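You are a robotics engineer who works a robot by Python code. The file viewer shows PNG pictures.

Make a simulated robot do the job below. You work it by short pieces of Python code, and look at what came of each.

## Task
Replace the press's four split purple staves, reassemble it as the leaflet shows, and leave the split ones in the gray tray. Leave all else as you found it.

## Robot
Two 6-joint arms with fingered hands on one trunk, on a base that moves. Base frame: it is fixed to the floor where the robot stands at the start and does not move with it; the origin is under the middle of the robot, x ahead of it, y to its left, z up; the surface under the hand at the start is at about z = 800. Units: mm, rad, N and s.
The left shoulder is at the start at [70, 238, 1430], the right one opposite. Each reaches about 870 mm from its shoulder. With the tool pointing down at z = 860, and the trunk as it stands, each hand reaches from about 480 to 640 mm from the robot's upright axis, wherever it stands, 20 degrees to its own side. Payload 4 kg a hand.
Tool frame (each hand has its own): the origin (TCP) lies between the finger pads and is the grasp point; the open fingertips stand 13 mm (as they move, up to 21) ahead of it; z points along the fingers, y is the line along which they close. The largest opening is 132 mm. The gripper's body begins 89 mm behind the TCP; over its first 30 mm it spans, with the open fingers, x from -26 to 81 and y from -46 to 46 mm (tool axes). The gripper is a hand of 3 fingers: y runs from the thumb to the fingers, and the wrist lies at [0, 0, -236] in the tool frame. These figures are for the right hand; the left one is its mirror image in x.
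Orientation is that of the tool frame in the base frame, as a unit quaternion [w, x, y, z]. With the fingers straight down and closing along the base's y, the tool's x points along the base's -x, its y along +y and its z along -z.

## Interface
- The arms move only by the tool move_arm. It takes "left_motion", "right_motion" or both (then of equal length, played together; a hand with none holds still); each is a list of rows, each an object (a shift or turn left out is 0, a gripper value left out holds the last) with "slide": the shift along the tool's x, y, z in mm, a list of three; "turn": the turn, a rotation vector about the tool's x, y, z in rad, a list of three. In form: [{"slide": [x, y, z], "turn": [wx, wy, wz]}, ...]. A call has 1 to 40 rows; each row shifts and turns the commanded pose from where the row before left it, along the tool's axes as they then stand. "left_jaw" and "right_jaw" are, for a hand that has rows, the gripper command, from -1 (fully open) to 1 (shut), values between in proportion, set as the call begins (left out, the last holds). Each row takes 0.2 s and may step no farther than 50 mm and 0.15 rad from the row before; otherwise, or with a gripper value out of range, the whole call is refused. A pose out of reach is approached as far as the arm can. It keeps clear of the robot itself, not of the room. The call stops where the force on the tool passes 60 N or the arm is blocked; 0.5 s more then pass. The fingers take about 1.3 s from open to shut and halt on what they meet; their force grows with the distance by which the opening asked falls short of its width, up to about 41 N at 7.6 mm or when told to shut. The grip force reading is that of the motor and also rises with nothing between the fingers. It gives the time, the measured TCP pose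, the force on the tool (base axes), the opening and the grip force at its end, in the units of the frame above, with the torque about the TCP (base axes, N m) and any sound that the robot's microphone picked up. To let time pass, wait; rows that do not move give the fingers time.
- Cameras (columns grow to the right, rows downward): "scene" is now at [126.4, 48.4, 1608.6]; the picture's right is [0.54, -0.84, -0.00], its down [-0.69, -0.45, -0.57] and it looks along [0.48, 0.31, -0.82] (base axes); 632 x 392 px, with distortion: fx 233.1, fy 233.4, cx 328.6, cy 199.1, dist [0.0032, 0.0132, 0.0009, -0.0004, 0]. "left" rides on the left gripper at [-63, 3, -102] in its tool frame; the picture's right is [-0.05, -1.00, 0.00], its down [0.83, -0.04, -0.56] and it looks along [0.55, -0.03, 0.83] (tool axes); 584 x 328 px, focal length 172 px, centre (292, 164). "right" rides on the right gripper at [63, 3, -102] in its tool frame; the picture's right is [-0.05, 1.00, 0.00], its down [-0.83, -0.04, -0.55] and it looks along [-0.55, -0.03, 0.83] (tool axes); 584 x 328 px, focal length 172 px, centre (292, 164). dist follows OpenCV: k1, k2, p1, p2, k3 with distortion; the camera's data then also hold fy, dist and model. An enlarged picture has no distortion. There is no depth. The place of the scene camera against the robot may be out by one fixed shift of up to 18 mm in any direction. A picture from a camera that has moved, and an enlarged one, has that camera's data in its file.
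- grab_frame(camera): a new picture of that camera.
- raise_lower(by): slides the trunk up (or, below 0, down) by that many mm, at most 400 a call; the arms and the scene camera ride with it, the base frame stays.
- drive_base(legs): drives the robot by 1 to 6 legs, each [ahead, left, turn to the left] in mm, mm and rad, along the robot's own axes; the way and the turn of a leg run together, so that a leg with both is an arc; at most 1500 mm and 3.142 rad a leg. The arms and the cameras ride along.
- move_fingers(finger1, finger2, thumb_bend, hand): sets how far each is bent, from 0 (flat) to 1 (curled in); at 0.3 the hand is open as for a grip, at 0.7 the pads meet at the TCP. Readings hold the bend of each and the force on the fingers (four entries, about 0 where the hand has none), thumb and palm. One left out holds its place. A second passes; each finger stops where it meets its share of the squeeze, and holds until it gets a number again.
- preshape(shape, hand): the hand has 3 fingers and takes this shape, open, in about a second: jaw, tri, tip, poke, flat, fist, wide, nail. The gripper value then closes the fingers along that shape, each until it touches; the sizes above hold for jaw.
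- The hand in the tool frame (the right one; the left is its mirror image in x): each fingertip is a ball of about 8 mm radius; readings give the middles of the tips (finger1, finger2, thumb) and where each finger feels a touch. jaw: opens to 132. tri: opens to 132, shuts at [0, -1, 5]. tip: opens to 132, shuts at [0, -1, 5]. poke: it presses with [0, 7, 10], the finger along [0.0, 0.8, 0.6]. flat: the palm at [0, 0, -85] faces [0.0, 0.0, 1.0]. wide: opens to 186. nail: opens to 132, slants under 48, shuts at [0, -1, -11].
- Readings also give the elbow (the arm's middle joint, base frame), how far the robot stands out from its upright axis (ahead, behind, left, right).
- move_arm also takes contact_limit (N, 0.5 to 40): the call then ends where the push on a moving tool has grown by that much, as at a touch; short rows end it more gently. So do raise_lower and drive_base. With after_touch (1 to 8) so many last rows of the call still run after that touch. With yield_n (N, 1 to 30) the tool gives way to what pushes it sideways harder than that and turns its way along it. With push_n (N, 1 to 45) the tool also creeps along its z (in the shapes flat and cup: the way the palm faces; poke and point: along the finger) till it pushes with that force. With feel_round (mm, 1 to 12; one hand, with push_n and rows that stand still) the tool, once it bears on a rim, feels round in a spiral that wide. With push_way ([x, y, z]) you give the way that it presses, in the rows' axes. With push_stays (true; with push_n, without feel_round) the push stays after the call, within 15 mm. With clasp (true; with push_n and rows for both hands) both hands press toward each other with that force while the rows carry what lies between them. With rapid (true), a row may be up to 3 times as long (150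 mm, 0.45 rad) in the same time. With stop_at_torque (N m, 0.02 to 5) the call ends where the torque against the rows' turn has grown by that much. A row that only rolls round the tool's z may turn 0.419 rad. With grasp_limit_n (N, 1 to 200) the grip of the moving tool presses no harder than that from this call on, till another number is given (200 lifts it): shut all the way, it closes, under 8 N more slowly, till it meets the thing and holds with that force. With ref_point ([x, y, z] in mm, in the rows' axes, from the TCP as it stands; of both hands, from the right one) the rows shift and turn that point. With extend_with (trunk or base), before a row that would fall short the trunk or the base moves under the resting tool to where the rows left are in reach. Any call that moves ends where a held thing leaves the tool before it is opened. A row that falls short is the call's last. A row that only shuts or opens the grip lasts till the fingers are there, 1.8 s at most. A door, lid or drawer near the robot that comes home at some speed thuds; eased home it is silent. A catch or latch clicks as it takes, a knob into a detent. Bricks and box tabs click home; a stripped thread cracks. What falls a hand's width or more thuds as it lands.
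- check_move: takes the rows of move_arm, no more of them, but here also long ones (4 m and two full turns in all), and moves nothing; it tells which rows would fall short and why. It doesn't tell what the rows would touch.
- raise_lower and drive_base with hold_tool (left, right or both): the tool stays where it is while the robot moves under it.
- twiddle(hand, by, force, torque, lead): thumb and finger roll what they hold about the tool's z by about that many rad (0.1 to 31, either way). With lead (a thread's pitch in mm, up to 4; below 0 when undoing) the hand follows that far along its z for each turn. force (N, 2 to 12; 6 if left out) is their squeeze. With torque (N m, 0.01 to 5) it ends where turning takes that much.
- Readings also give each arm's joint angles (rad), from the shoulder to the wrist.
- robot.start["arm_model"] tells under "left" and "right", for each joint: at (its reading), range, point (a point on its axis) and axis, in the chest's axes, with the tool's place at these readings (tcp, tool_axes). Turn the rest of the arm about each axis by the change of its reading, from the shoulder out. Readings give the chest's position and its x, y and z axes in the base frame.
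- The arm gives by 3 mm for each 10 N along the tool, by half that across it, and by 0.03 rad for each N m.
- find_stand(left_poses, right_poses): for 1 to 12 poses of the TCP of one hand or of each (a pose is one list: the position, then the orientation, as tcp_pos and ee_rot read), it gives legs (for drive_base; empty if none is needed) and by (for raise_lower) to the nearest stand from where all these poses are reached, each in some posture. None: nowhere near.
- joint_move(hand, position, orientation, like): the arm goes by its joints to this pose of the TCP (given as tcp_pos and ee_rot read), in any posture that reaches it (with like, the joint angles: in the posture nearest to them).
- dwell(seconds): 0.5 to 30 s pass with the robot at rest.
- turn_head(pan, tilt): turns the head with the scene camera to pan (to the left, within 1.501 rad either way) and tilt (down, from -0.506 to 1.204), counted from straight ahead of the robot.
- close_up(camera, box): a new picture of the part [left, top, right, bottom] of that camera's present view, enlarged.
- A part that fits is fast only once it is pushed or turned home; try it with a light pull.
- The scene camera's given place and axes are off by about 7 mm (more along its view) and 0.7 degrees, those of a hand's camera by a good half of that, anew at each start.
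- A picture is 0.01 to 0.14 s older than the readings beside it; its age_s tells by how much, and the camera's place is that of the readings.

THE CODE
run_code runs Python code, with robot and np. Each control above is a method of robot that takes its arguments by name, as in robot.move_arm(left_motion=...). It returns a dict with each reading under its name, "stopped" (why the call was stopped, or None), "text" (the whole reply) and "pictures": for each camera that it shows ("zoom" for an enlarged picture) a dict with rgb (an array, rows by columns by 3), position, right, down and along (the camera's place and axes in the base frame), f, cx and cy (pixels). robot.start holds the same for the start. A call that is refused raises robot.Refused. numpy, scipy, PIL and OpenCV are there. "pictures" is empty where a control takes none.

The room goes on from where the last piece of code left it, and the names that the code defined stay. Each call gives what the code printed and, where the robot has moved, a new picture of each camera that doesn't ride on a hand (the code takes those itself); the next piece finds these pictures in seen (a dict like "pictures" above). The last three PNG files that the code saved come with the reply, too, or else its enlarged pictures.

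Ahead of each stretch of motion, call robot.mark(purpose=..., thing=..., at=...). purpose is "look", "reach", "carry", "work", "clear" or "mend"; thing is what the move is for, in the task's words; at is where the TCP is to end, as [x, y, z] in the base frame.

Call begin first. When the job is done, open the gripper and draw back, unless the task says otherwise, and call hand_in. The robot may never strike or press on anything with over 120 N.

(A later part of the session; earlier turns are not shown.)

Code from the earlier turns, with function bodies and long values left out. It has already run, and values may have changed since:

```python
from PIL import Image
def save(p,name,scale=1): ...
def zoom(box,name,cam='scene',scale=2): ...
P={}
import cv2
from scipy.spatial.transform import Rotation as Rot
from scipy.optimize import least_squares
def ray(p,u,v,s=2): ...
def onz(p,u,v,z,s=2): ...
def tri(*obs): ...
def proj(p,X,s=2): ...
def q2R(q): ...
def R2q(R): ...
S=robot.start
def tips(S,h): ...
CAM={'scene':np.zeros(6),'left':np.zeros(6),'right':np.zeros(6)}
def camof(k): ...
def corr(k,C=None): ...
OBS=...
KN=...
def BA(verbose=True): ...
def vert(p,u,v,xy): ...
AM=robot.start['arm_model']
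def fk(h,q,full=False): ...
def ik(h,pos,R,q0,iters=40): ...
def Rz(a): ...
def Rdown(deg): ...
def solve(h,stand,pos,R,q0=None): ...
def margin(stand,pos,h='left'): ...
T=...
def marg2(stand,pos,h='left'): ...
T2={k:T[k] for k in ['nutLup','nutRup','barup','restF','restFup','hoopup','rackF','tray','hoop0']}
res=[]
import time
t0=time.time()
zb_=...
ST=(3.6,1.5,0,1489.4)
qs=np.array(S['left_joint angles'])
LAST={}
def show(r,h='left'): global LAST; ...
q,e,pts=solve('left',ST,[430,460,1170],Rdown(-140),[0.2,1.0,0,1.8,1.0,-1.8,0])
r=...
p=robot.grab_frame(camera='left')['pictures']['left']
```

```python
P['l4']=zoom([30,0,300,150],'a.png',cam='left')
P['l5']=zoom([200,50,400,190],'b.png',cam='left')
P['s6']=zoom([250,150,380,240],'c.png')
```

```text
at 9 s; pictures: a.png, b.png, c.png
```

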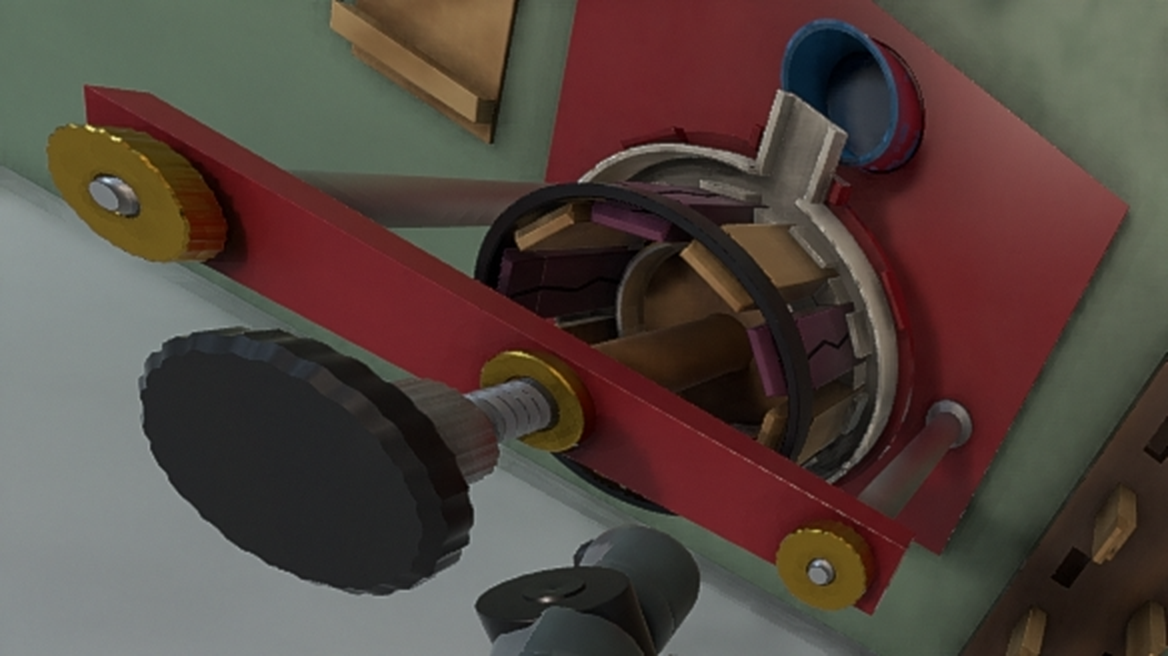

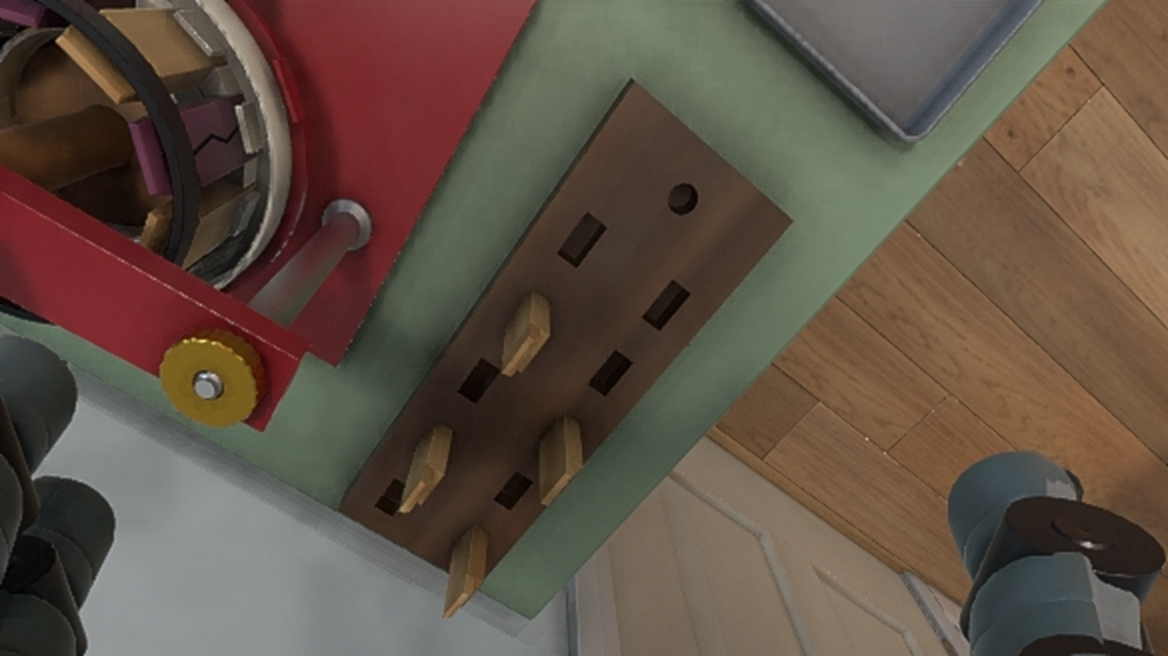

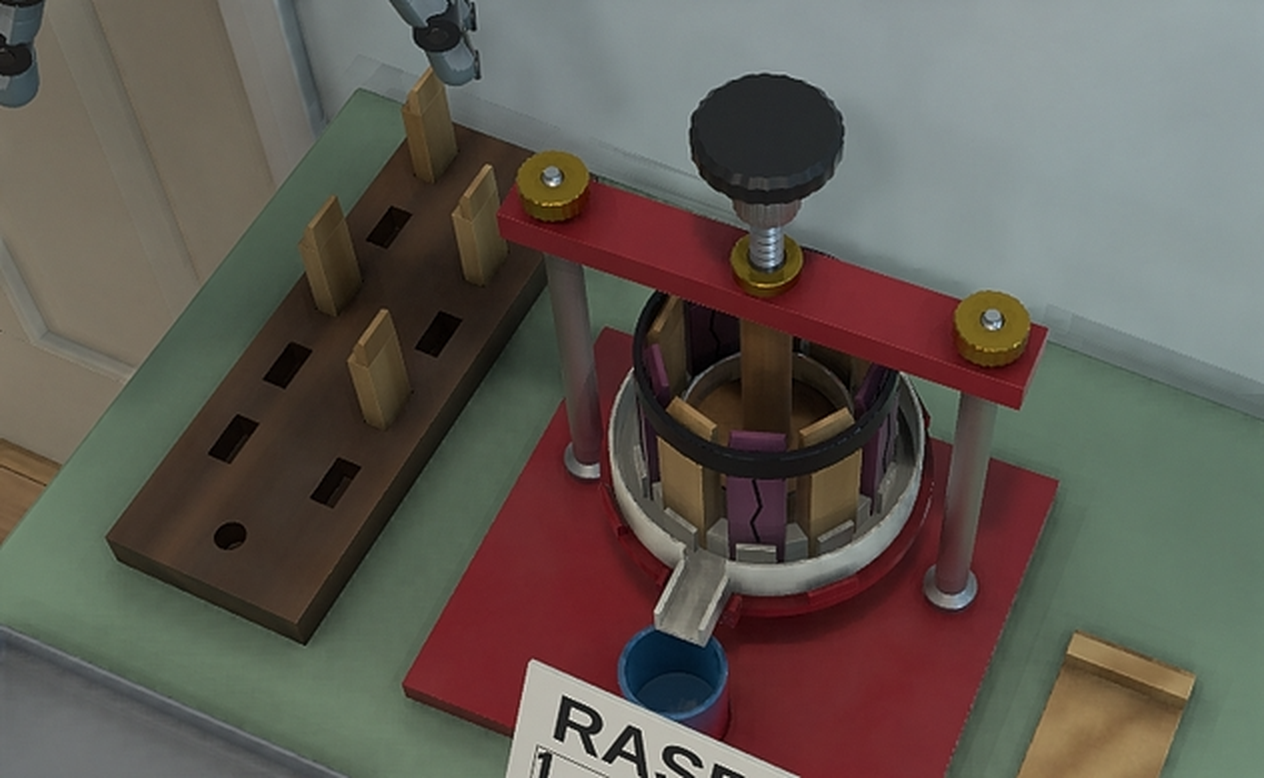

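```python
GRP={}
def gkey(k): return (camof(k),)+tuple(np.round(P[k]['position'],1))
def corr(k,Cm=None,G=None):
    Cm=Cm or CAM; G=GRP if G is None else G; p=P[k]; c=Cm[camof(k)]+G.get(gkey(k),np.zeros(6))
    if '_Rc' not in p:
        Rc=np.array([p['right'],p['down'],p['along']],float).T
        U,_,Vt=np.linalg.svd(Rc); p['_Rc']=U@Vt
    Rc=p['_Rc']
    q=dict(p); q['position']=np.array(p['position'])+Rc@c[:3]
    R=Rc@Rot.from_rotvec(c[3:]).as_matrix()
    q['right'],q['down'],q['along']=R.T
    return q
def add(n,*obs): OBS.setdefault(n,[]).extend(obs)
add('plNL',('l4',1129,207),('s6',403,686))
add('plFL',('s2',320,63),('l4',941,554),('l5',336,366),('s6',605,327))
add('plFR',('s6',1058,481))
add('rkNL',('l5',793,220),('s6',107,540),('s5',291,624))
add('rkNR',('l5',633,78),('s6',300,626),('s5',522,727))
add('rkH',('l5',682,198),('s6',230,536),('s5',438,622))
add('lfTL',('s6',531,660))
add('barNL',('l4',908,548),('l5',300,360),('s6',498,215))
add('barNR',('s1',1122,677),('l4',84,85),('s6',1025,387))
add('barFL',('l4',872,615),('l5',262,432))
add('barFR',('s1',1169,566),('s6',1048,326))
add('studL',('s1',213,271),('l4',819,572),('l5',206,386),('s6',551,173))
add('studR',('s1',1062,536),('l4',104,194),('s6',993,316))
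add('wheel',('s1',627,160),('s6',766,124))
add('rsFL',('l4',477,123),('s6',1074,633))
add('rsFR',('l4',331,27),('s6',1194,675))
add('tblFL',('s3',469,119),('s5',596,108),('l5',533,619),('s6',359,89))
add('slot_i',('s5',564,559),('l5',582,239),('s6',336,482))
add('slot_e',('s5',444,510),('l5',666,305),('s6',233,439))
add('slot_d',('s5',508,423),('l5',610,372),('s6',287,365))
add('slot_g',('s5',688,388),('l5',480,380),('s6',439,333))
add('slot_b',('s5',630,264),('l5',513,491),('s6',389,227))
del OBS['wheel']; del OBS['barFL']
def BA(verbose=True):
    names=list(OBS); X0=[tri(*[(corr(k),u,v) for k,u,v in OBS[n]])[0] for n in names]
    gs=sorted({gkey(k) for n in names for k,u,v in OBS[n]}|{gkey(k[0]) for k in KN}); ng=len(gs); o=18+6*ng
    byk={}
    for i,n in enumerate(names):
        for k,u,v in OBS[n]: byk.setdefault(k,[]).append((i,u,v))
    def res(x):
        Cm={'scene':x[:6],'left':x[6:12],'right':x[12:18]}; G={g:x[18+6*i:24+6*i] for i,g in enumerate(gs)}; r=[]; cc={}
        X=x[o:].reshape(-1,3)
        def g(k):
            if k not in cc: cc[k]=corr(k,Cm,G)
            return cc[k]
        for k,l in byk.items():
            a=np.array(l); r.append(((proj(g(k),X[a[:,0].astype(int)])-a[:,1:])/1.2).ravel())
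        for k,u,v,Xk,sg in KN: r.append((proj(g(k),Xk)[0]-[u,v])/sg)
        r+=[x[:3]/12,x[3:6]/0.012,x[6:9]/2.5,x[9:12]/0.005,x[12:15]/2.5,x[15:18]/0.005]
        r.append((x[18:o].reshape(-1,6)/np.array([.5,.5,.5,.0015,.0015,.0015])).ravel())
        return np.concatenate(r)
    s=least_squares(res,np.concatenate([CAM['scene'],CAM['left'],CAM['right']]+[GRP.get(g,np.zeros(6)) for g in gs]+X0),loss='soft_l1',f_scale=2,x_scale='jac',max_nfev=30)
    CAM.update(scene=s.x[:6],left=s.x[6:12],right=s.x[12:18])
    GRP.update({g:s.x[18+6*i:24+6*i] for i,g in enumerate(gs)})
    XX={n:s.x[o+3*i:o+3+3*i] for i,n in enumerate(names)}
    if verbose:
        for c in CAM: print(c,CAM[c][:3],np.degrees(CAM[c][3:]))
        for g in gs: print(g,GRP[g][:3],GRP[g][3:]*1000)
        for n in names: print(n,XX[n],[round(float(np.linalg.norm(proj(corr(k),XX[n])[0]-[u,v])),1) for k,u,v in OBS[n]])
        print([tuple(np.round(proj(corr(k),X)[0]-[u,v],1)) for k,u,v,X,sg in KN])
    return XX
XX=BA()
```

```text
scene [-7.62  3.42 -3.68] [-1.26 -0.04  0.57]
left [1.6  1.14 0.13] [-0.09  0.1   0.  ]
right [ 1.14  0.7  -3.04] [-0.12 -0.1  -0.14]
('left', 383.6, 416.4, 1271.9) [ 0.22  0.23 -0.07] [-0.16  0.3  -0.97]
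('left', 449.6, 424.5, 1403.5) [-0.15 -0.18  0.07] [ 0.02 -0.15  0.97]
('right', 480.5, -232.9, 1130.8) [ 0.04  0.03 -0.1 ] [-0.18 -0.15 -0.21]
('scene', 126.4, 48.4, 1608.6) [ 0.1  -0.09  0.15] [-0.28 -0.13 -0.46]
('scene', 126.8, 48.5, 1671.5) [-0.12  0.09 -0.16] [0.02 0.12 0.61]
plNL [380.56 416.55 813.04] [1.8, 0.4, 0.9, 0.9, 0.9]
rkNL [363.89 583.68 822.52] [1.7, 0.5, 0.7, 1.2, 1.2]
rkNR [377.02 473.3  822.56] [1.9, 1.1, 0.9, 0.7, 1.0]
rkH [396.69 532.57 824.16] [0.5, 0.7, 1.3, 0.7, 0.8]
lfTL [ 334.45  279.88 1063.88] [1.0, 0.1, 0.7]
lfTR [ 382.92 -138.02 1064.88] [0.2, 0.2]
plFR [644.17 208.29 813.45] [1.3, 0.6, 0.8, 0.8]
rsFR [580.43 104.03 815.54] [1.4, 0.6, 0.6, 3.0]
rsFL [572.01 163.08 814.65] [1.4, 1.0, 0.6, 0.6]
spout [443.97 312.81 889.56] [0.3, 0.4]
barNL [ 509.71  428.39 1020.29] [0.7, 1.7, 0.6, 1.9, 1.5]
rsNRb [441.43  83.73 802.99] [1.2, 1.0]
rsNRt [450.75  85.61 815.1 ] [0.9, 0.8]
pstA [499.41 307.95 967.52] [0.7, 0.7]
pstB [509.66 287.01 968.54] [0.2, 0.2]
wstA [501.35 335.62 968.77] [1.1, 0.9]
wstB [498.04 313.18 968.64] [1.0, 0.9]
plFL [602.02 453.99 814.52] [0.3, 1.4, 0.8, 0.4]
barNR [ 547.84  201.94 1021.41] [0.6, 0.1, 1.3]
barFR [ 587.77  210.43 1009.27] [0.2, 0.5]
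studL [ 526.93  410.73 1040.49] [0.5, 0.6, 0.2, 0.2]
studR [ 559.32  224.01 1039.83] [0.4, 0.3, 1.1]
tblFL [681.9  686.93 789.39] [2.6, 0.9, 0.4, 1.1]
slot_i [447.38 507.77 825.68] [0.2, 0.1, 0.3]
slot_e [440.98 568.49 822.93] [0.5, 0.3, 0.8]
slot_d [489.82 573.36 825.3 ] [0.2, 0.8, 0.5]
slot_g [547.69 520.59 823.02] [0.3, 1.0, 0.9]
slot_b [590.8  586.58 822.49] [0.2, 0.7, 0.4]
[(1.7, 0.2), (1.8, 4.9), (-3.9, -1.9), (1.6, 1.9), (0.3, -2.5), (-6.0, -0.9), (-10.1, -0.2), (-1.7, -0.1), (-0.8, -2.1), (3.4, -1.2), (-0.5, 3.4)]
at 9 s; pictures: none, as the robot has not moved
```

```python
from scipy.spatial.transform import Slerp
def cur(h='left'):
    return np.array(LAST[h+'_tcp_pos'],float), q2R(LAST[h+'_ee_rot'])
def yawof(R): return np.degrees(np.arctan2(-R[0,1],R[1,1]))
def mkrows(poses,p0,R0_):
    rows=[];p,R=p0,R0_
    for pn,Rn in poses:
        rows.append({'slide':[float(x) for x in R.T@(pn-p)],'turn':[float(x) for x in Rot.from_matrix(R.T@Rn).as_rotvec()]}); p,R=pn,Rn
    return rows
def plan(wps,step=35,astep=0.14,rnd=25,start=None,ease=True):
    """wps: list of (pos,R). Rounded polyline, resampled into rows."""
    p0,Rs=start if start is not None else cur()
    W=[(p0,Rs)]+[(np.array(p,float),(Rdown(R) if np.isscalar(R) else R)) for p,R in wps]
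    pts=[];par=[]
    def seg(i,t): return W[i][0]+(W[i+1][0]-W[i][0])*t
    L=[max(np.linalg.norm(W[i+1][0]-W[i][0]),1e-6) for i in range(len(W)-1)]
    cut=[0]+[min(rnd,L[i]/2,L[i+1]/2) for i in range(len(L)-1)]+[0]
    for i in range(len(L)):
        a=cut[i]/L[i]; b=1-cut[i+1]/L[i]
        for t in np.linspace(a,b,60): pts.append(seg(i,t)); par.append(i+t)
        if i<len(L)-1:
            c=cut[i+1]/L[i+1]; A,B,Cc=seg(i,b),W[i+1][0],seg(i+1,c)
            for t in np.linspace(0,1,20)[1:-1]:
                pts.append((1-t)**2*A+2*t*(1-t)*B+t*t*Cc); par.append((i+b)*(1-t)+(i+1+c)*t)
    pts=np.array(pts);par=np.clip(np.array(par),0,len(L))
    sl=Slerp(np.arange(len(W)),Rot.from_matrix([w[1] for w in W])); Rr=sl(par)
    cost=np.maximum(np.linalg.norm(np.diff(pts,axis=0),axis=1)/step,(Rr[:-1].inv()*Rr[1:]).magnitude()/astep)+1e-9
    s=np.r_[0,np.cumsum(cost)]
    if ease and s[-1]>1.5:
        n=int(np.ceil(s[-1]+1.0)); w=np.ones(n); w[0]=w[-1]=0.5
    else:
        n=max(1,int(np.ceil(s[-1]-1e-6))); w=np.ones(n)
    ss=np.cumsum(w)/w.sum()*s[-1]
    poses=[(np.array([np.interp(x,s,pts[:,k]) for k in range(3)]),sl(np.clip(np.interp(x,s,par),0,len(L))).as_matrix()) for x in ss]
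    return poses,mkrows(poses,p0,Rs)
def stand():
    c=LAST['chest position']; ax=np.array(LAST['chest axes']); return (c[0],c[1],np.degrees(np.arctan2(ax[0][1],ax[0][0])),c[2])
def audit(poses,q=None,st=None,verbose=False):
    st=st or stand(); q=np.array(LAST['left_joint angles']) if q is None else q
    Rb=Rz(np.radians(st[2])); c=np.array([st[0],st[1],st[3]]); Q=[];E=[]
    for p,R in poses:
        q,e=ik('left',Rb.T@(p-c),Rb.T@R,q); Q.append(q.copy());E.append(e)
        if verbose: print(p,q,round(e,4),fk('left',q,True)[2][3]@Rb.T+c)
    Q=np.array(Q); print('audit: n',len(poses),'err %.4f'%max(E),'roll min %.2f'%Q[:,1].min(),'elbow min %.2f'%Q[:,3].min(),'pitch min %.2f'%Q[:,5].min(),'q6 %.2f..%.2f'%(Q[:,6].min(),Q[:,6].max()))
    return max(E)<2e-3 and np.abs(Q[:,6]).max()<2.98
def jaw(w): return float(np.clip(1-w/66,-1,1))
def go(wps,w=None,step=35,astep=0.14,rnd=25,force=False,tail=0,**kw):
    poses,rows=plan(wps,step,astep,rnd)
    ok=audit(poses)
    if not ok and not force: raise RuntimeError('audit failed')
    rows+= [{} for _ in range(tail)]
    if w is not None: kw['left_jaw']=jaw(w)
    for i in range(0,len(rows),40):
        r=robot.move_arm(left_motion=rows[i:i+40],**kw); show(r)
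        if r['stopped']: break
    return r
SL=np.array([526.9,410.7]);SR=np.array([559.3,224.0]);C=(SL+SR)/2
TH=np.degrees(np.arctan2((SR-SL)[0],(SL-SR)[1]));EX=np.array([np.cos(np.radians(TH)),np.sin(np.radians(TH))]);EY=np.array([-EX[1],EX[0]])
print(C,TH,vert(corr('s1'),216,282,SL),vert(corr('s1'),1061,548,SR),vert(corr('s1'),627,160,C))
robot.mark(purpose='reach',thing='left crossbar nut',at=[*map(float,SL),1034])
r=go([([500,425,1100],-140),([*SL,1068],-140)],w=48)
print(r['left_fingertips'],r['left_bend'])
P['l6']=zoom([170,70,410,230],'a.png',cam='left')
P['s7']=zoom([275,115,365,195],'b.png')
```

```text
[543.1  317.35] 9.84508373779842 (1037.2340068743588, 0.3850314643811066) (1036.1549652110357, 0.09698197961737026) (1108.9314090401372, 0.06814891358123212)
audit: n 6 err 0.0001 roll min 0.44 elbow min 1.41 pitch min -1.96 q6 -0.94..-0.67
t 11.4 stop None | tcp [526.1, 410.2, 1066.9] yaw -140.0 z [-0.001, 0.002, -1.0] F [-0.1, 0.7, -0.8] T [0.01, -0.02, -0.02] w 47.2 ff 0.0 q [0.421, 0.452, 0.0, 1.428, 0.428, -1.859, -0.937] chest [4.0, 0.2, 1492.2]
    ["left joints allow a turn about the tool's z of: [1.92, -3.84]"]
[[-12.0, 31.2, 5.3], [12.4, 30.9, 4.9], [0.0, -32.3, 4.1]] [0.56, 0.56, 0.56]
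at 11 s; pictures: scene, a.png, b.png
```

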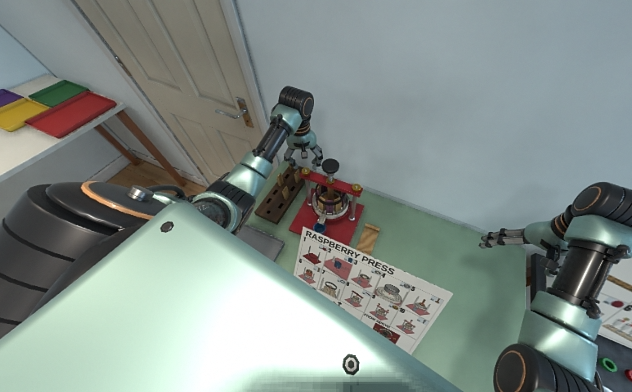

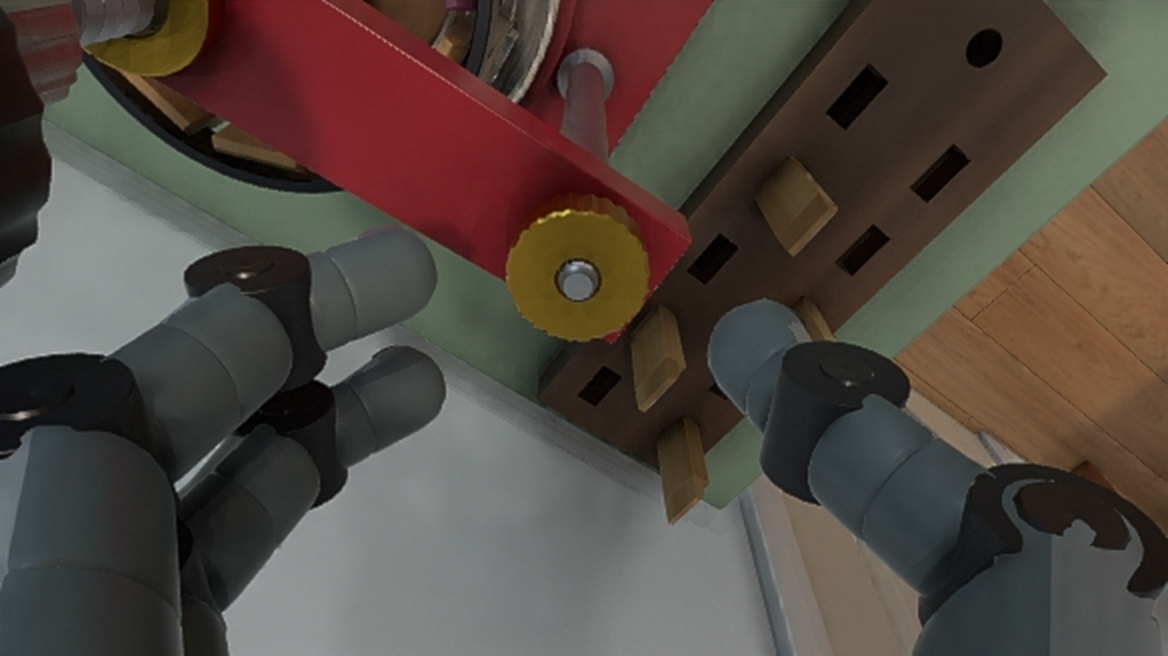

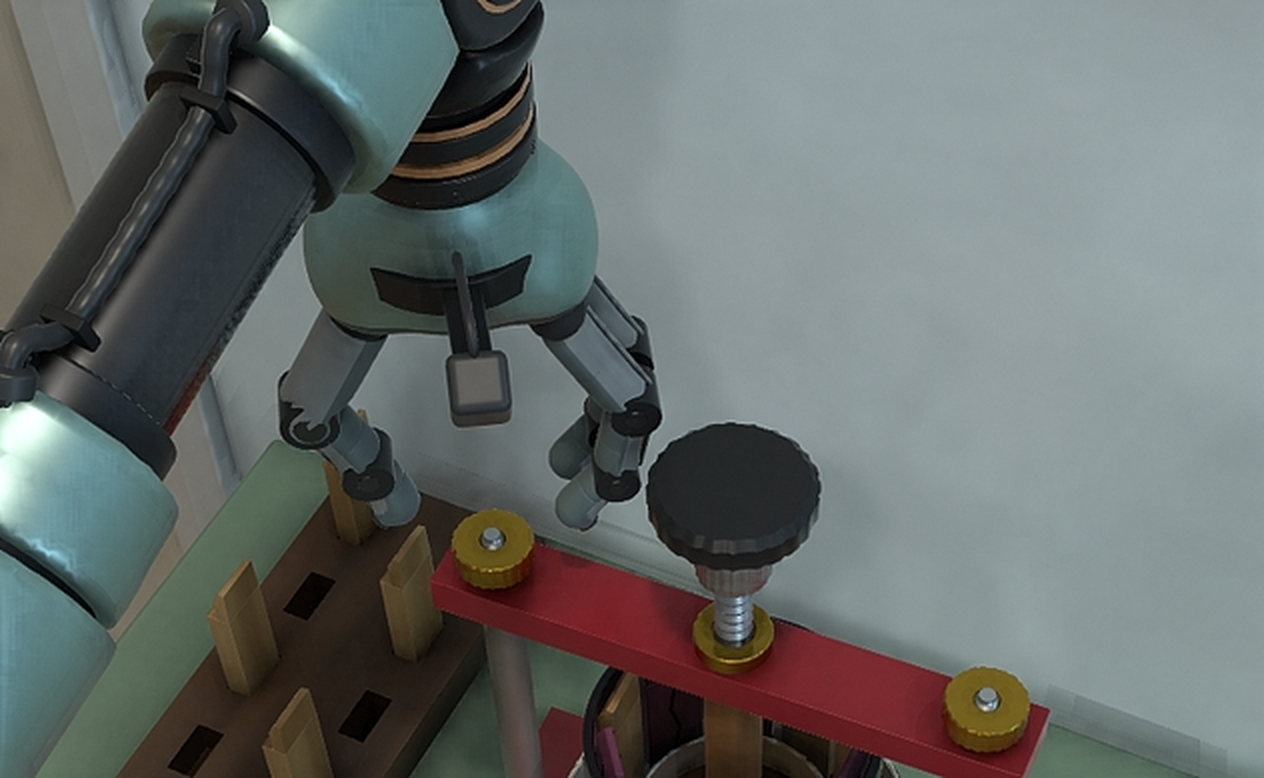

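```python
add('studL',('l6',577,284),('s7',491,535))
add('studR',('s7',988,696))
add('barNL',('l6',691,241),('s7',431,581))
add('rkH',('l6',984,47)); add('rkNL',('l6',1107,73))
add('slot_i',('l6',857,96)); add('slot_e',('l6',940,173)); add('slot_d',('l6',862,250)); add('slot_g',('l6',712,258))
tl2=tips(LAST,'left')
KN+=[('l6',395,274,tl2[0],4),('l6',407,385,tl2[1],4),('l6',755,345,tl2[2],4),('s7',577,508,tl2[0],3),('s7',570,457,tl2[1],3),('s7',397,503,tl2[2],3)]
XX=BA()
def overlay(k,items,name='o.png',s=2):
    p=corr(k); im=np.ascontiguousarray(np.array(Image.fromarray(np.asarray(p['rgb']).astype(np.uint8)).resize((p['rgb'].shape[1]*s,p['rgb'].shape[0]*s),Image.LANCZOS)))
    for it in items:
        uv=proj(p,np.array(it),s)-0.5
        if len(uv)==1: cv2.circle(im,tuple(np.round(uv[0]*16).astype(int)),40,(0,255,255),-1,cv2.LINE_AA,4)
        else: cv2.polylines(im,[np.round(uv*16).astype(np.int32)],False,(0,255,0),1,cv2.LINE_AA,4)
    Image.fromarray(im).save(name)
def circ(c,r,z,n=60): a=np.linspace(0,2*np.pi,n); return np.c_[c[0]+r*np.cos(a),c[1]+r*np.sin(a),np.full(n,z)]
c=XX['studL'][:2]
overlay('l6',[circ(c,15,1036),circ(c,15,1024)],'a.png')
overlay('s1',[circ(c,15,1036),circ(c,15,1024),circ(XX['studR'],15,1036),circ(XX['studR'],15,1024),circ(C,30,1108)],'b.png')
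```

```text
scene [-6.99  3.05 -3.83] [-1.33 -0.09  0.55]
left [2.6  0.39 0.16] [-0.13  0.1  -0.06]
right [ 1.19  0.77 -3.02] [-0.08 -0.11 -0.21]
('left', 383.6, 416.4, 1271.9) [-0.13  0.36 -0.32] [ 0.42  0.03 -0.78]
('left', 449.6, 424.5, 1403.5) [-0.65  0.2   0.21] [-1.04 -0.34  0.89]
('left', 481.6, 367.1, 1170.7) [ 1.22 -0.6   0.11] [ 0.37  0.48 -0.19]
('right', 480.5, -232.9, 1130.8) [ 0.05  0.03 -0.1 ] [-0.12 -0.18 -0.31]
('scene', 126.4, 48.4, 1608.6) [ 0.09 -0.11  0.14] [-0.26 -0.07 -0.19]
('scene', 126.8, 48.5, 1671.5) [-0.08  0.1  -0.17] [0.17 0.2  0.84]
('scene', 127.5, 47.8, 1671.4) [-0.02  0.01  0.03] [-0.17 -0.16 -0.48]
plNL [379.81 416.37 812.72] [1.9, 0.3, 1.1, 1.1, 0.8]
rkNL [362.94 583.29 822.91] [1.9, 0.5, 0.7, 1.6, 0.8, 0.9]
rkNR [376.27 473.13 822.22] [1.9, 1.1, 0.9, 0.6, 1.0]
rkH [395.88 532.35 823.91] [0.5, 0.7, 1.2, 0.6, 0.8, 0.2]
lfTL [ 334.16  279.59 1063.68] [0.9, 0.3, 0.6]
lfTR [ 383.08 -138.57 1064.17] [0.2, 0.3]
plFR [643.53 208.12 812.96] [1.3, 0.5, 0.8, 0.8]
rsFR [579.96 103.81 815.25] [1.4, 0.7, 0.3, 2.7]
rsFL [571.49 162.86 814.29] [1.5, 0.9, 0.6, 0.7]
spout [443.42 312.63 889.14] [0.4, 0.4]
barNL [ 509.19  428.27 1019.89] [1.1, 1.2, 1.1, 1.3, 1.6, 1.2, 0.7]
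rsNRb [440.94  83.67 802.51] [1.2, 1.0]
rsNRt [450.28  85.56 814.63] [0.9, 0.8]
pstA [499.   307.8  967.06] [0.7, 0.6]
pstB [509.27 286.86 968.05] [0.3, 0.3]
wstA [500.91 335.47 968.33] [1.0, 0.9]
wstB [497.63 313.02 968.18] [0.9, 0.8]
plFL [601.61 454.1  813.5 ] [0.2, 1.2, 1.0, 0.4]
barNR [ 547.41  201.71 1021.13] [0.5, 0.2, 1.4]
barFR [ 587.59  210.31 1008.61] [0.2, 0.4]
studL [ 526.9   410.77 1039.54] [0.8, 1.1, 0.7, 0.4, 1.9, 1.2]
studR [ 558.9   223.76 1039.48] [0.7, 0.4, 0.9, 0.8]
tblFL [682.21 688.17 787.02] [2.7, 0.8, 0.6, 1.2]
slot_i [446.87 507.85 824.69] [0.4, 0.3, 0.2, 0.4]
slot_e [440.02 568.16 823.04] [0.8, 0.4, 0.6, 0.4]
slot_d [489.79 574.2  823.19] [0.4, 0.9, 0.6, 0.4]
slot_g [547.14 520.61 822.14] [0.2, 0.9, 1.0, 0.5]
slot_b [590.54 587.05 821.08] [0.2, 0.8, 0.5]
[(1.1, -1.2), (1.2, 3.6), (-5.0, -3.0), (1.3, 0.2), (0.2, -4.2), (-13.2, -0.2), (-16.4, 0.5), (-6.0, 2.6), (-0.7, -1.8), (3.4, -0.9), (-0.5, 3.2), (-1.4, -12.4), (1.3, -0.6), (4.4, 0.2), (0.4, 4.5), (-0.3, 3.3), (-2.1, 0.4)]
at 11 s; pictures: a.png, b.png
```

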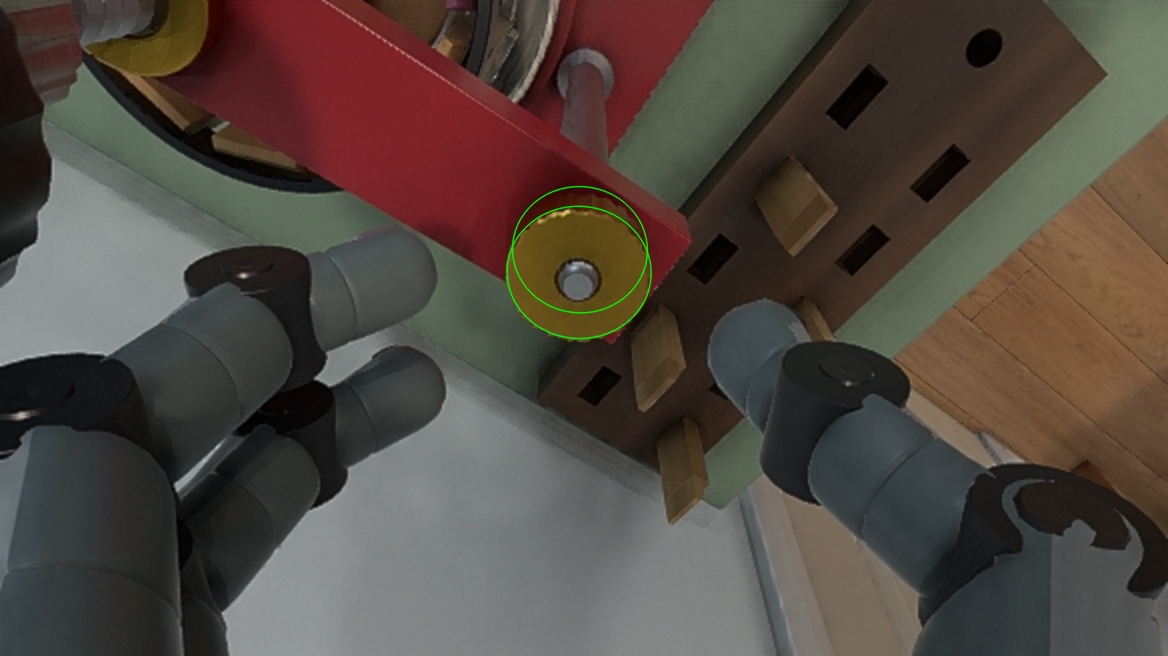

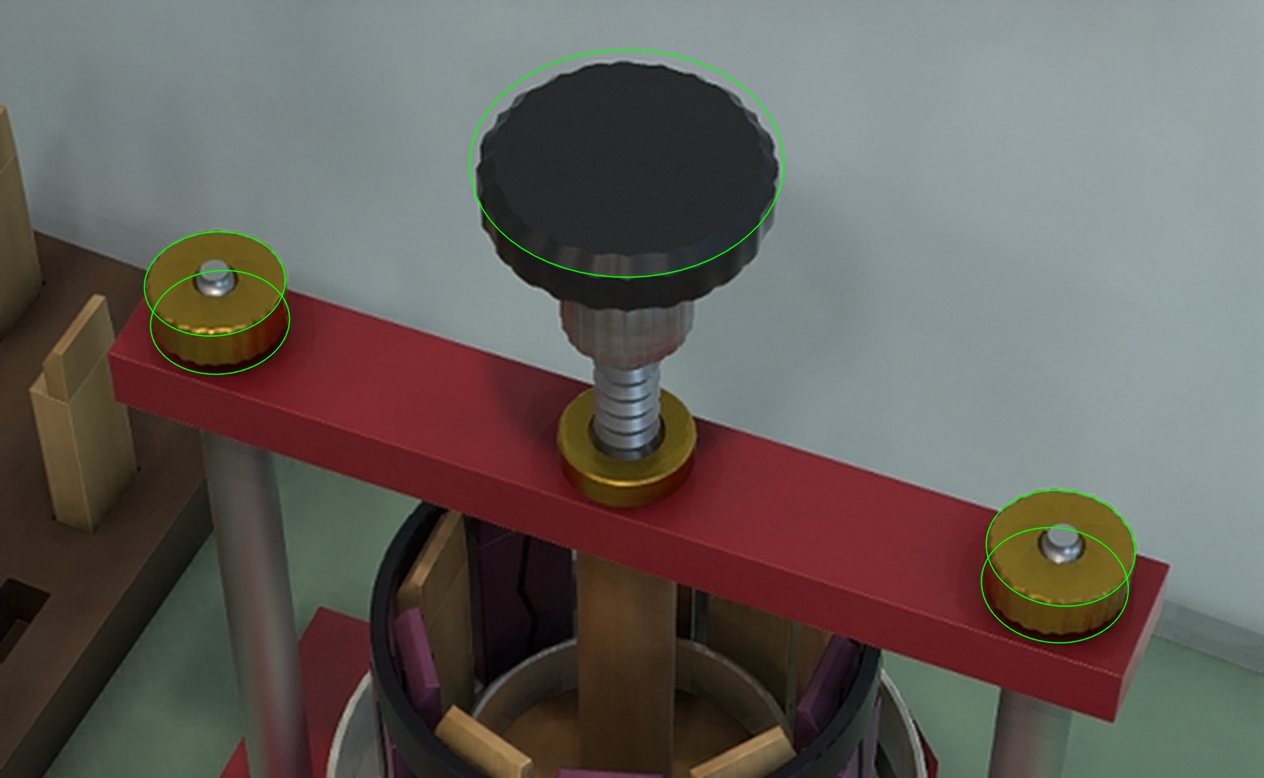

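```python
SL=XX['studL'][:2].copy();SR=XX['studR'][:2].copy();C=(SL+SR)/2
def ydir(yaw): return Rdown(yaw)[:2,1]
r=go([([*(SL-1.1*ydir(-140)),1036],-140)],w=40,step=16)
P['l7']=zoom([220,110,360,210],'a.png',cam='left')
robot.mark(purpose='work',thing='left crossbar nut',at=[*map(float,SL),1040])
r=robot.twiddle(hand='left',by=-6.28,lead=-2.0); show(r); print(r['text'][-700:]); print(r['left_fingertips'])
P['l8']=zoom([220,110,360,210],'b.png',cam='left')
P['s8']=zoom([285,150,335,190],'c.png')
```

```text
audit: n 3 err 0.0000 roll min 0.43 elbow min 1.34 pitch min -1.83 q6 -0.97..-0.95
t 12.5 stop None | tcp [527.7, 412.9, 1037.0] yaw -140.0 z [-0.002, -0.001, -1.0] F [0.2, 0.3, 0.1] T [-0.01, 0.04, 0.01] w 39.9 ff 0.0 q [0.405, 0.429, 0.0, 1.36, 0.401, -1.778, -0.962] chest [3.9, 0.2, 1492.2]
    ["left joints allow a turn about the tool's z of: [1.92, -3.84]"]
t 37.5 stop None | tcp [529.1, 409.7, 1038.1] yaw 39.8 z [0.0, 0.0, -1.0] F [-0.2, 0.9, 0.0] T [0.01, 0.0, 0.01] w 32.7 ff 0.0 q [0.412, 0.428, 0.0, 1.358, 0.401, -1.785, 2.175] chest [4.0, 0.2, 1492.2]
    ['fingers rolled: -6.283', 'strokes: 3']
_mean force: [-0.06, -0.14, -0.02]
right_ft_torque: [-0.02, -0.04, 0.0]
right_grip_width: 131.9
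right_finger_force: 0.0
right_shape: jaw
right_bend: [0.3, 0.3, 0.3]
right_finger forces: [0.0, 0.0, 0.1, 0.0, 0.0, 0.0]
right_fingertips: [[12.6, 73.2, 4.7], [-11.7, 74.2, 4.6], [0.1, -75.0, 3.9]]
right_joint angles: [0.475, 0.0, 0.0, 1.536, -0.002, -2.007, -1.571]
right_elbow: [244.7, -239.7, 1223.1]
trunk travel left (down, up): [-938.0, 2.0]
robot x, y, heading: [1.4, 4.8, -0.0]
stands out: [600.0, 235.0, 478.0, 323.0]
chest position: [4.0, 0.2, 1492.2]
chest axes: [[1.0, 0.0, -0.0028], [0.0, 1.0, -0.0006], [0.0028, 0.0006, 1.0]]
head pan, tilt: [0.572, 0.967]
fingers rolled: -6.283
strokes: 3
[[-11.2, 24.8, 5.5], [11.7, 25.6, 4.8], [0.4, -25.9, 4.3]]
at 38 s; pictures: scene, a.png, b.png, c.png
```

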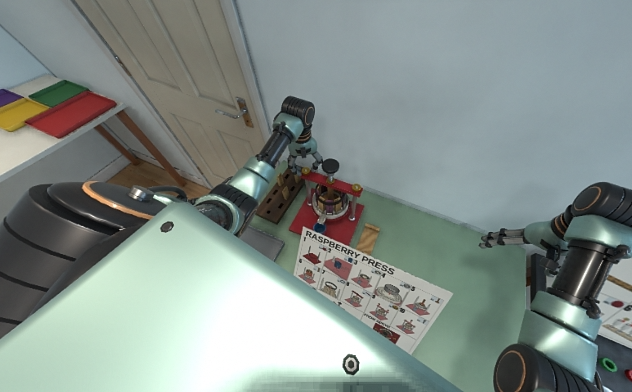

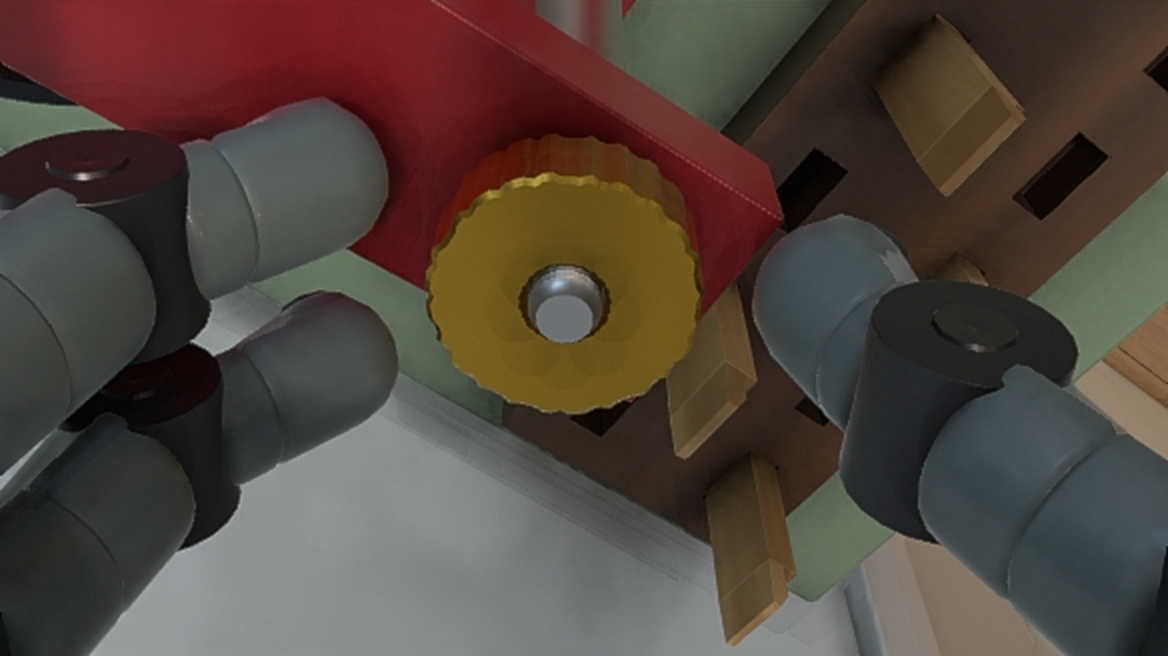

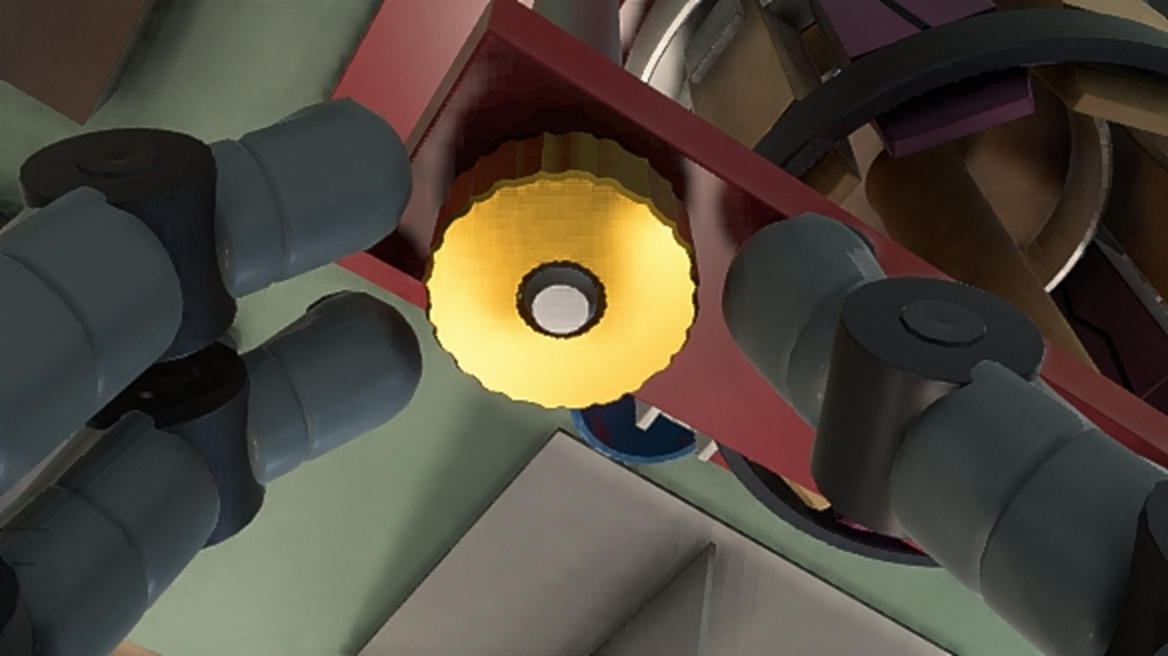

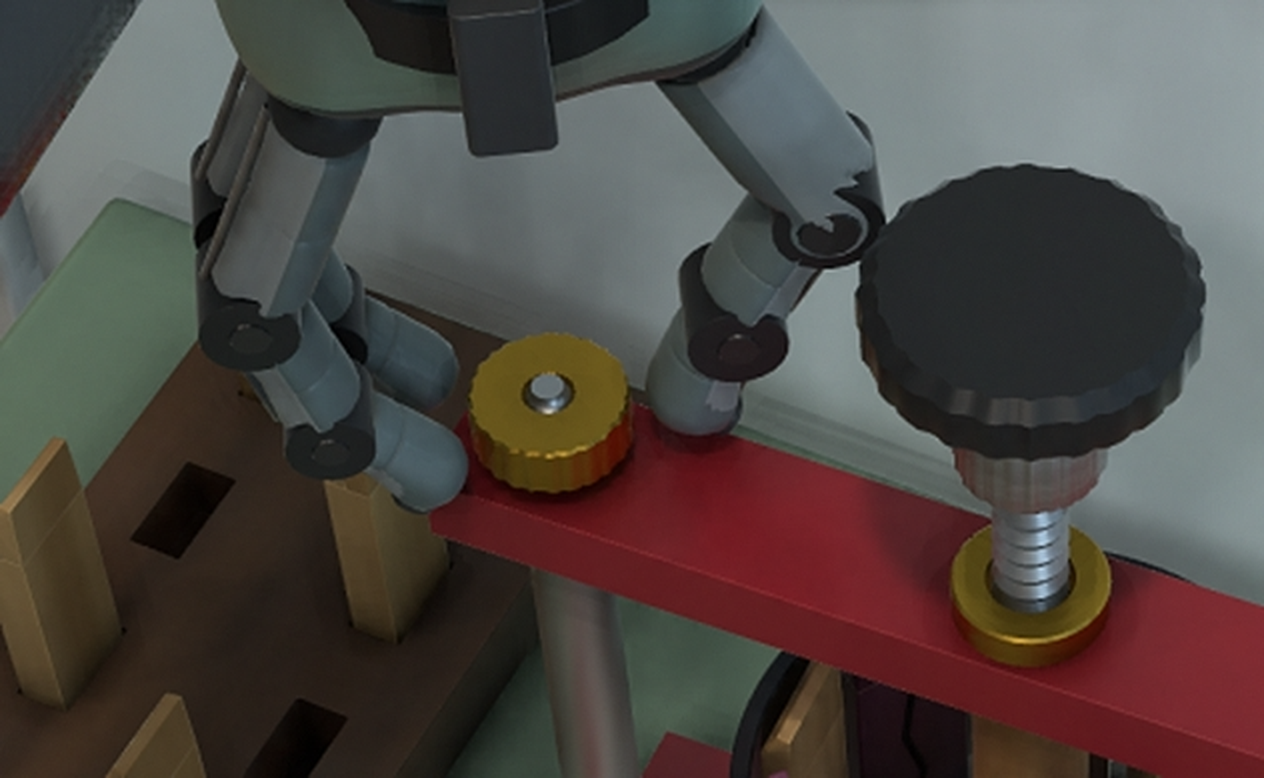

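```python
add('studL',('l7',564,319),('l8',560,309),('s8',546,386))
add('barNL',('l7',783,219),('s8',429,519))
add('barFL',('l8',490,27),('l4',872,615),('l5',262,432))
KN=[(k,u,v,X,sg*(3 if k[0]=='l' else 1)) for k,u,v,X,sg in KN]
XX=BA()
c=XX['studL'][:2]
print(vert(corr('s1'),216,282,c),vert(corr('s8'),549,395,c))
overlay('s8',[circ(c,14.8,1038.5),circ(c,14.8,1029)],'a.png')
overlay('l7',[circ(c,14.8,1036.5),circ(c,14.8,1027)],'b.png')
overlay('l8',[circ(c,14.8,1038.5),circ(c,14.8,1029)],'c.png')
```

```text
scene [-8.41  2.72 -3.29] [-1.33  0.03  0.58]
left [2.72 0.57 1.37] [-0.04  0.04 -0.08]
right [ 1.45  0.64 -2.75] [-0.14 -0.17 -0.19]
('left', 383.6, 416.4, 1271.9) [-0.4   0.39 -0.43] [-0.15 -0.55 -0.54]
('left', 449.6, 424.5, 1403.5) [-0.12 -0.02  0.09] [-0.17  0.35  0.93]
('left', 481.1, 367.6, 1139.6) [ 0.33 -0.09  0.41] [ 0.02  0.01 -0.15]
('left', 481.6, 367.1, 1170.7) [ 0.84 -0.46  0.04] [ 0.4   0.66 -0.23]
('left', 575.8, 453.0, 1141.2) [-0.4   0.18 -0.07] [-0.17 -0.41 -0.09]
('right', 480.5, -232.9, 1130.8) [ 0.06  0.03 -0.1 ] [-0.22 -0.25 -0.28]
('scene', 126.4, 48.4, 1608.6) [ 0.07 -0.1   0.15] [-0.34  0.11 -0.46]
('scene', 126.8, 48.5, 1671.5) [-0.07  0.09 -0.13] [0.08 0.27 0.43]
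('scene', 127.5, 47.8, 1671.4) [-0.01  0.02 -0.02] [-0.01 -0.37  0.17]
plNL [380.67 416.09 812.26] [1.8, 0.3, 1.0, 1.0, 0.9]
rkNL [363.9 582.8 822.5] [1.8, 0.6, 0.6, 1.5, 0.9, 0.7]
rkNR [377.12 472.79 821.88] [1.8, 1.1, 0.7, 0.6, 0.9]
rkH [396.76 531.9  823.56] [0.5, 0.6, 1.4, 0.6, 0.9, 0.3]
lfTL [ 334.63  279.74 1063.49] [1.0, 0.7, 0.7]
lfTR [ 383.56 -138.76 1062.88] [0.5, 0.6]
plFR [644.17 207.64 812.79] [1.3, 0.4, 0.8, 0.8]
rsFR [580.51 103.36 815.19] [1.4, 0.6, 0.4, 2.7]
rsFL [572.11 162.41 814.12] [1.5, 1.1, 0.5, 0.7]
spout [444.06 312.49 888.84] [0.3, 0.3]
barNL [ 509.51  427.95 1019.63] [1.8, 1.0, 1.3, 1.6, 1.6, 1.1, 1.6, 1.5, 36.0]
rsNRb [441.71  83.73 801.97] [1.0, 0.8]
rsNRt [451.03  85.62 814.1 ] [1.1, 0.9]
pstA [499.37 307.64 967.03] [0.6, 0.5]
pstB [509.63 286.73 967.99] [0.5, 0.4]
wstA [501.28 335.26 968.34] [0.9, 0.8]
wstB [498.   312.86 968.16] [0.8, 0.7]
plFL [602.27 453.46 813.38] [0.3, 1.3, 0.8, 0.4]
barNR [ 547.87  201.7  1020.92] [0.6, 0.1, 1.5]
barFR [ 588.23  210.27 1008.19] [0.2, 0.3]
studL [ 527.75  410.84 1039.1 ] [0.5, 2.0, 1.5, 0.7, 1.3, 1.5, 1.6, 0.2, 3.0]
studR [ 559.35  223.79 1039.27] [0.6, 0.4, 1.1, 0.7]
tblFL [682.65 686.7  787.35] [2.6, 0.9, 0.3, 1.1]
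slot_i [447.66 507.34 824.47] [0.5, 0.2, 0.2, 0.4]
slot_e [440.85 567.51 822.85] [0.7, 0.5, 0.6, 0.3]
slot_d [490.5  573.38 823.2 ] [0.5, 0.9, 0.6, 0.4]
slot_g [547.68 519.81 822.31] [0.2, 1.0, 1.0, 0.4]
slot_b [591.1  586.06 821.22] [0.2, 0.6, 0.4]
barFL [ 540.41  432.9  1020.83] [0.2, 1.1, 0.4]
[(-0.3, -2.1), (-0.3, 2.8), (-4.0, -2.9), (0.4, 0.5), (-0.9, -4.0), (-28.9, 1.2), (-30.2, 3.8), (-5.4, 6.2), (-0.5, -2.1), (3.6, -1.0), (-1.3, 3.2), (-0.9, -14.5), (1.9, -1.3), (8.2, -0.9), (-0.3, 5.6), (-1.1, 4.3), (-3.0, 1.6)]
(1035.690371469575, 0.20780648513251812) (1037.0830193419042, 0.09152003038991291)
at 38 s; pictures: a.png, b.png, c.png
```

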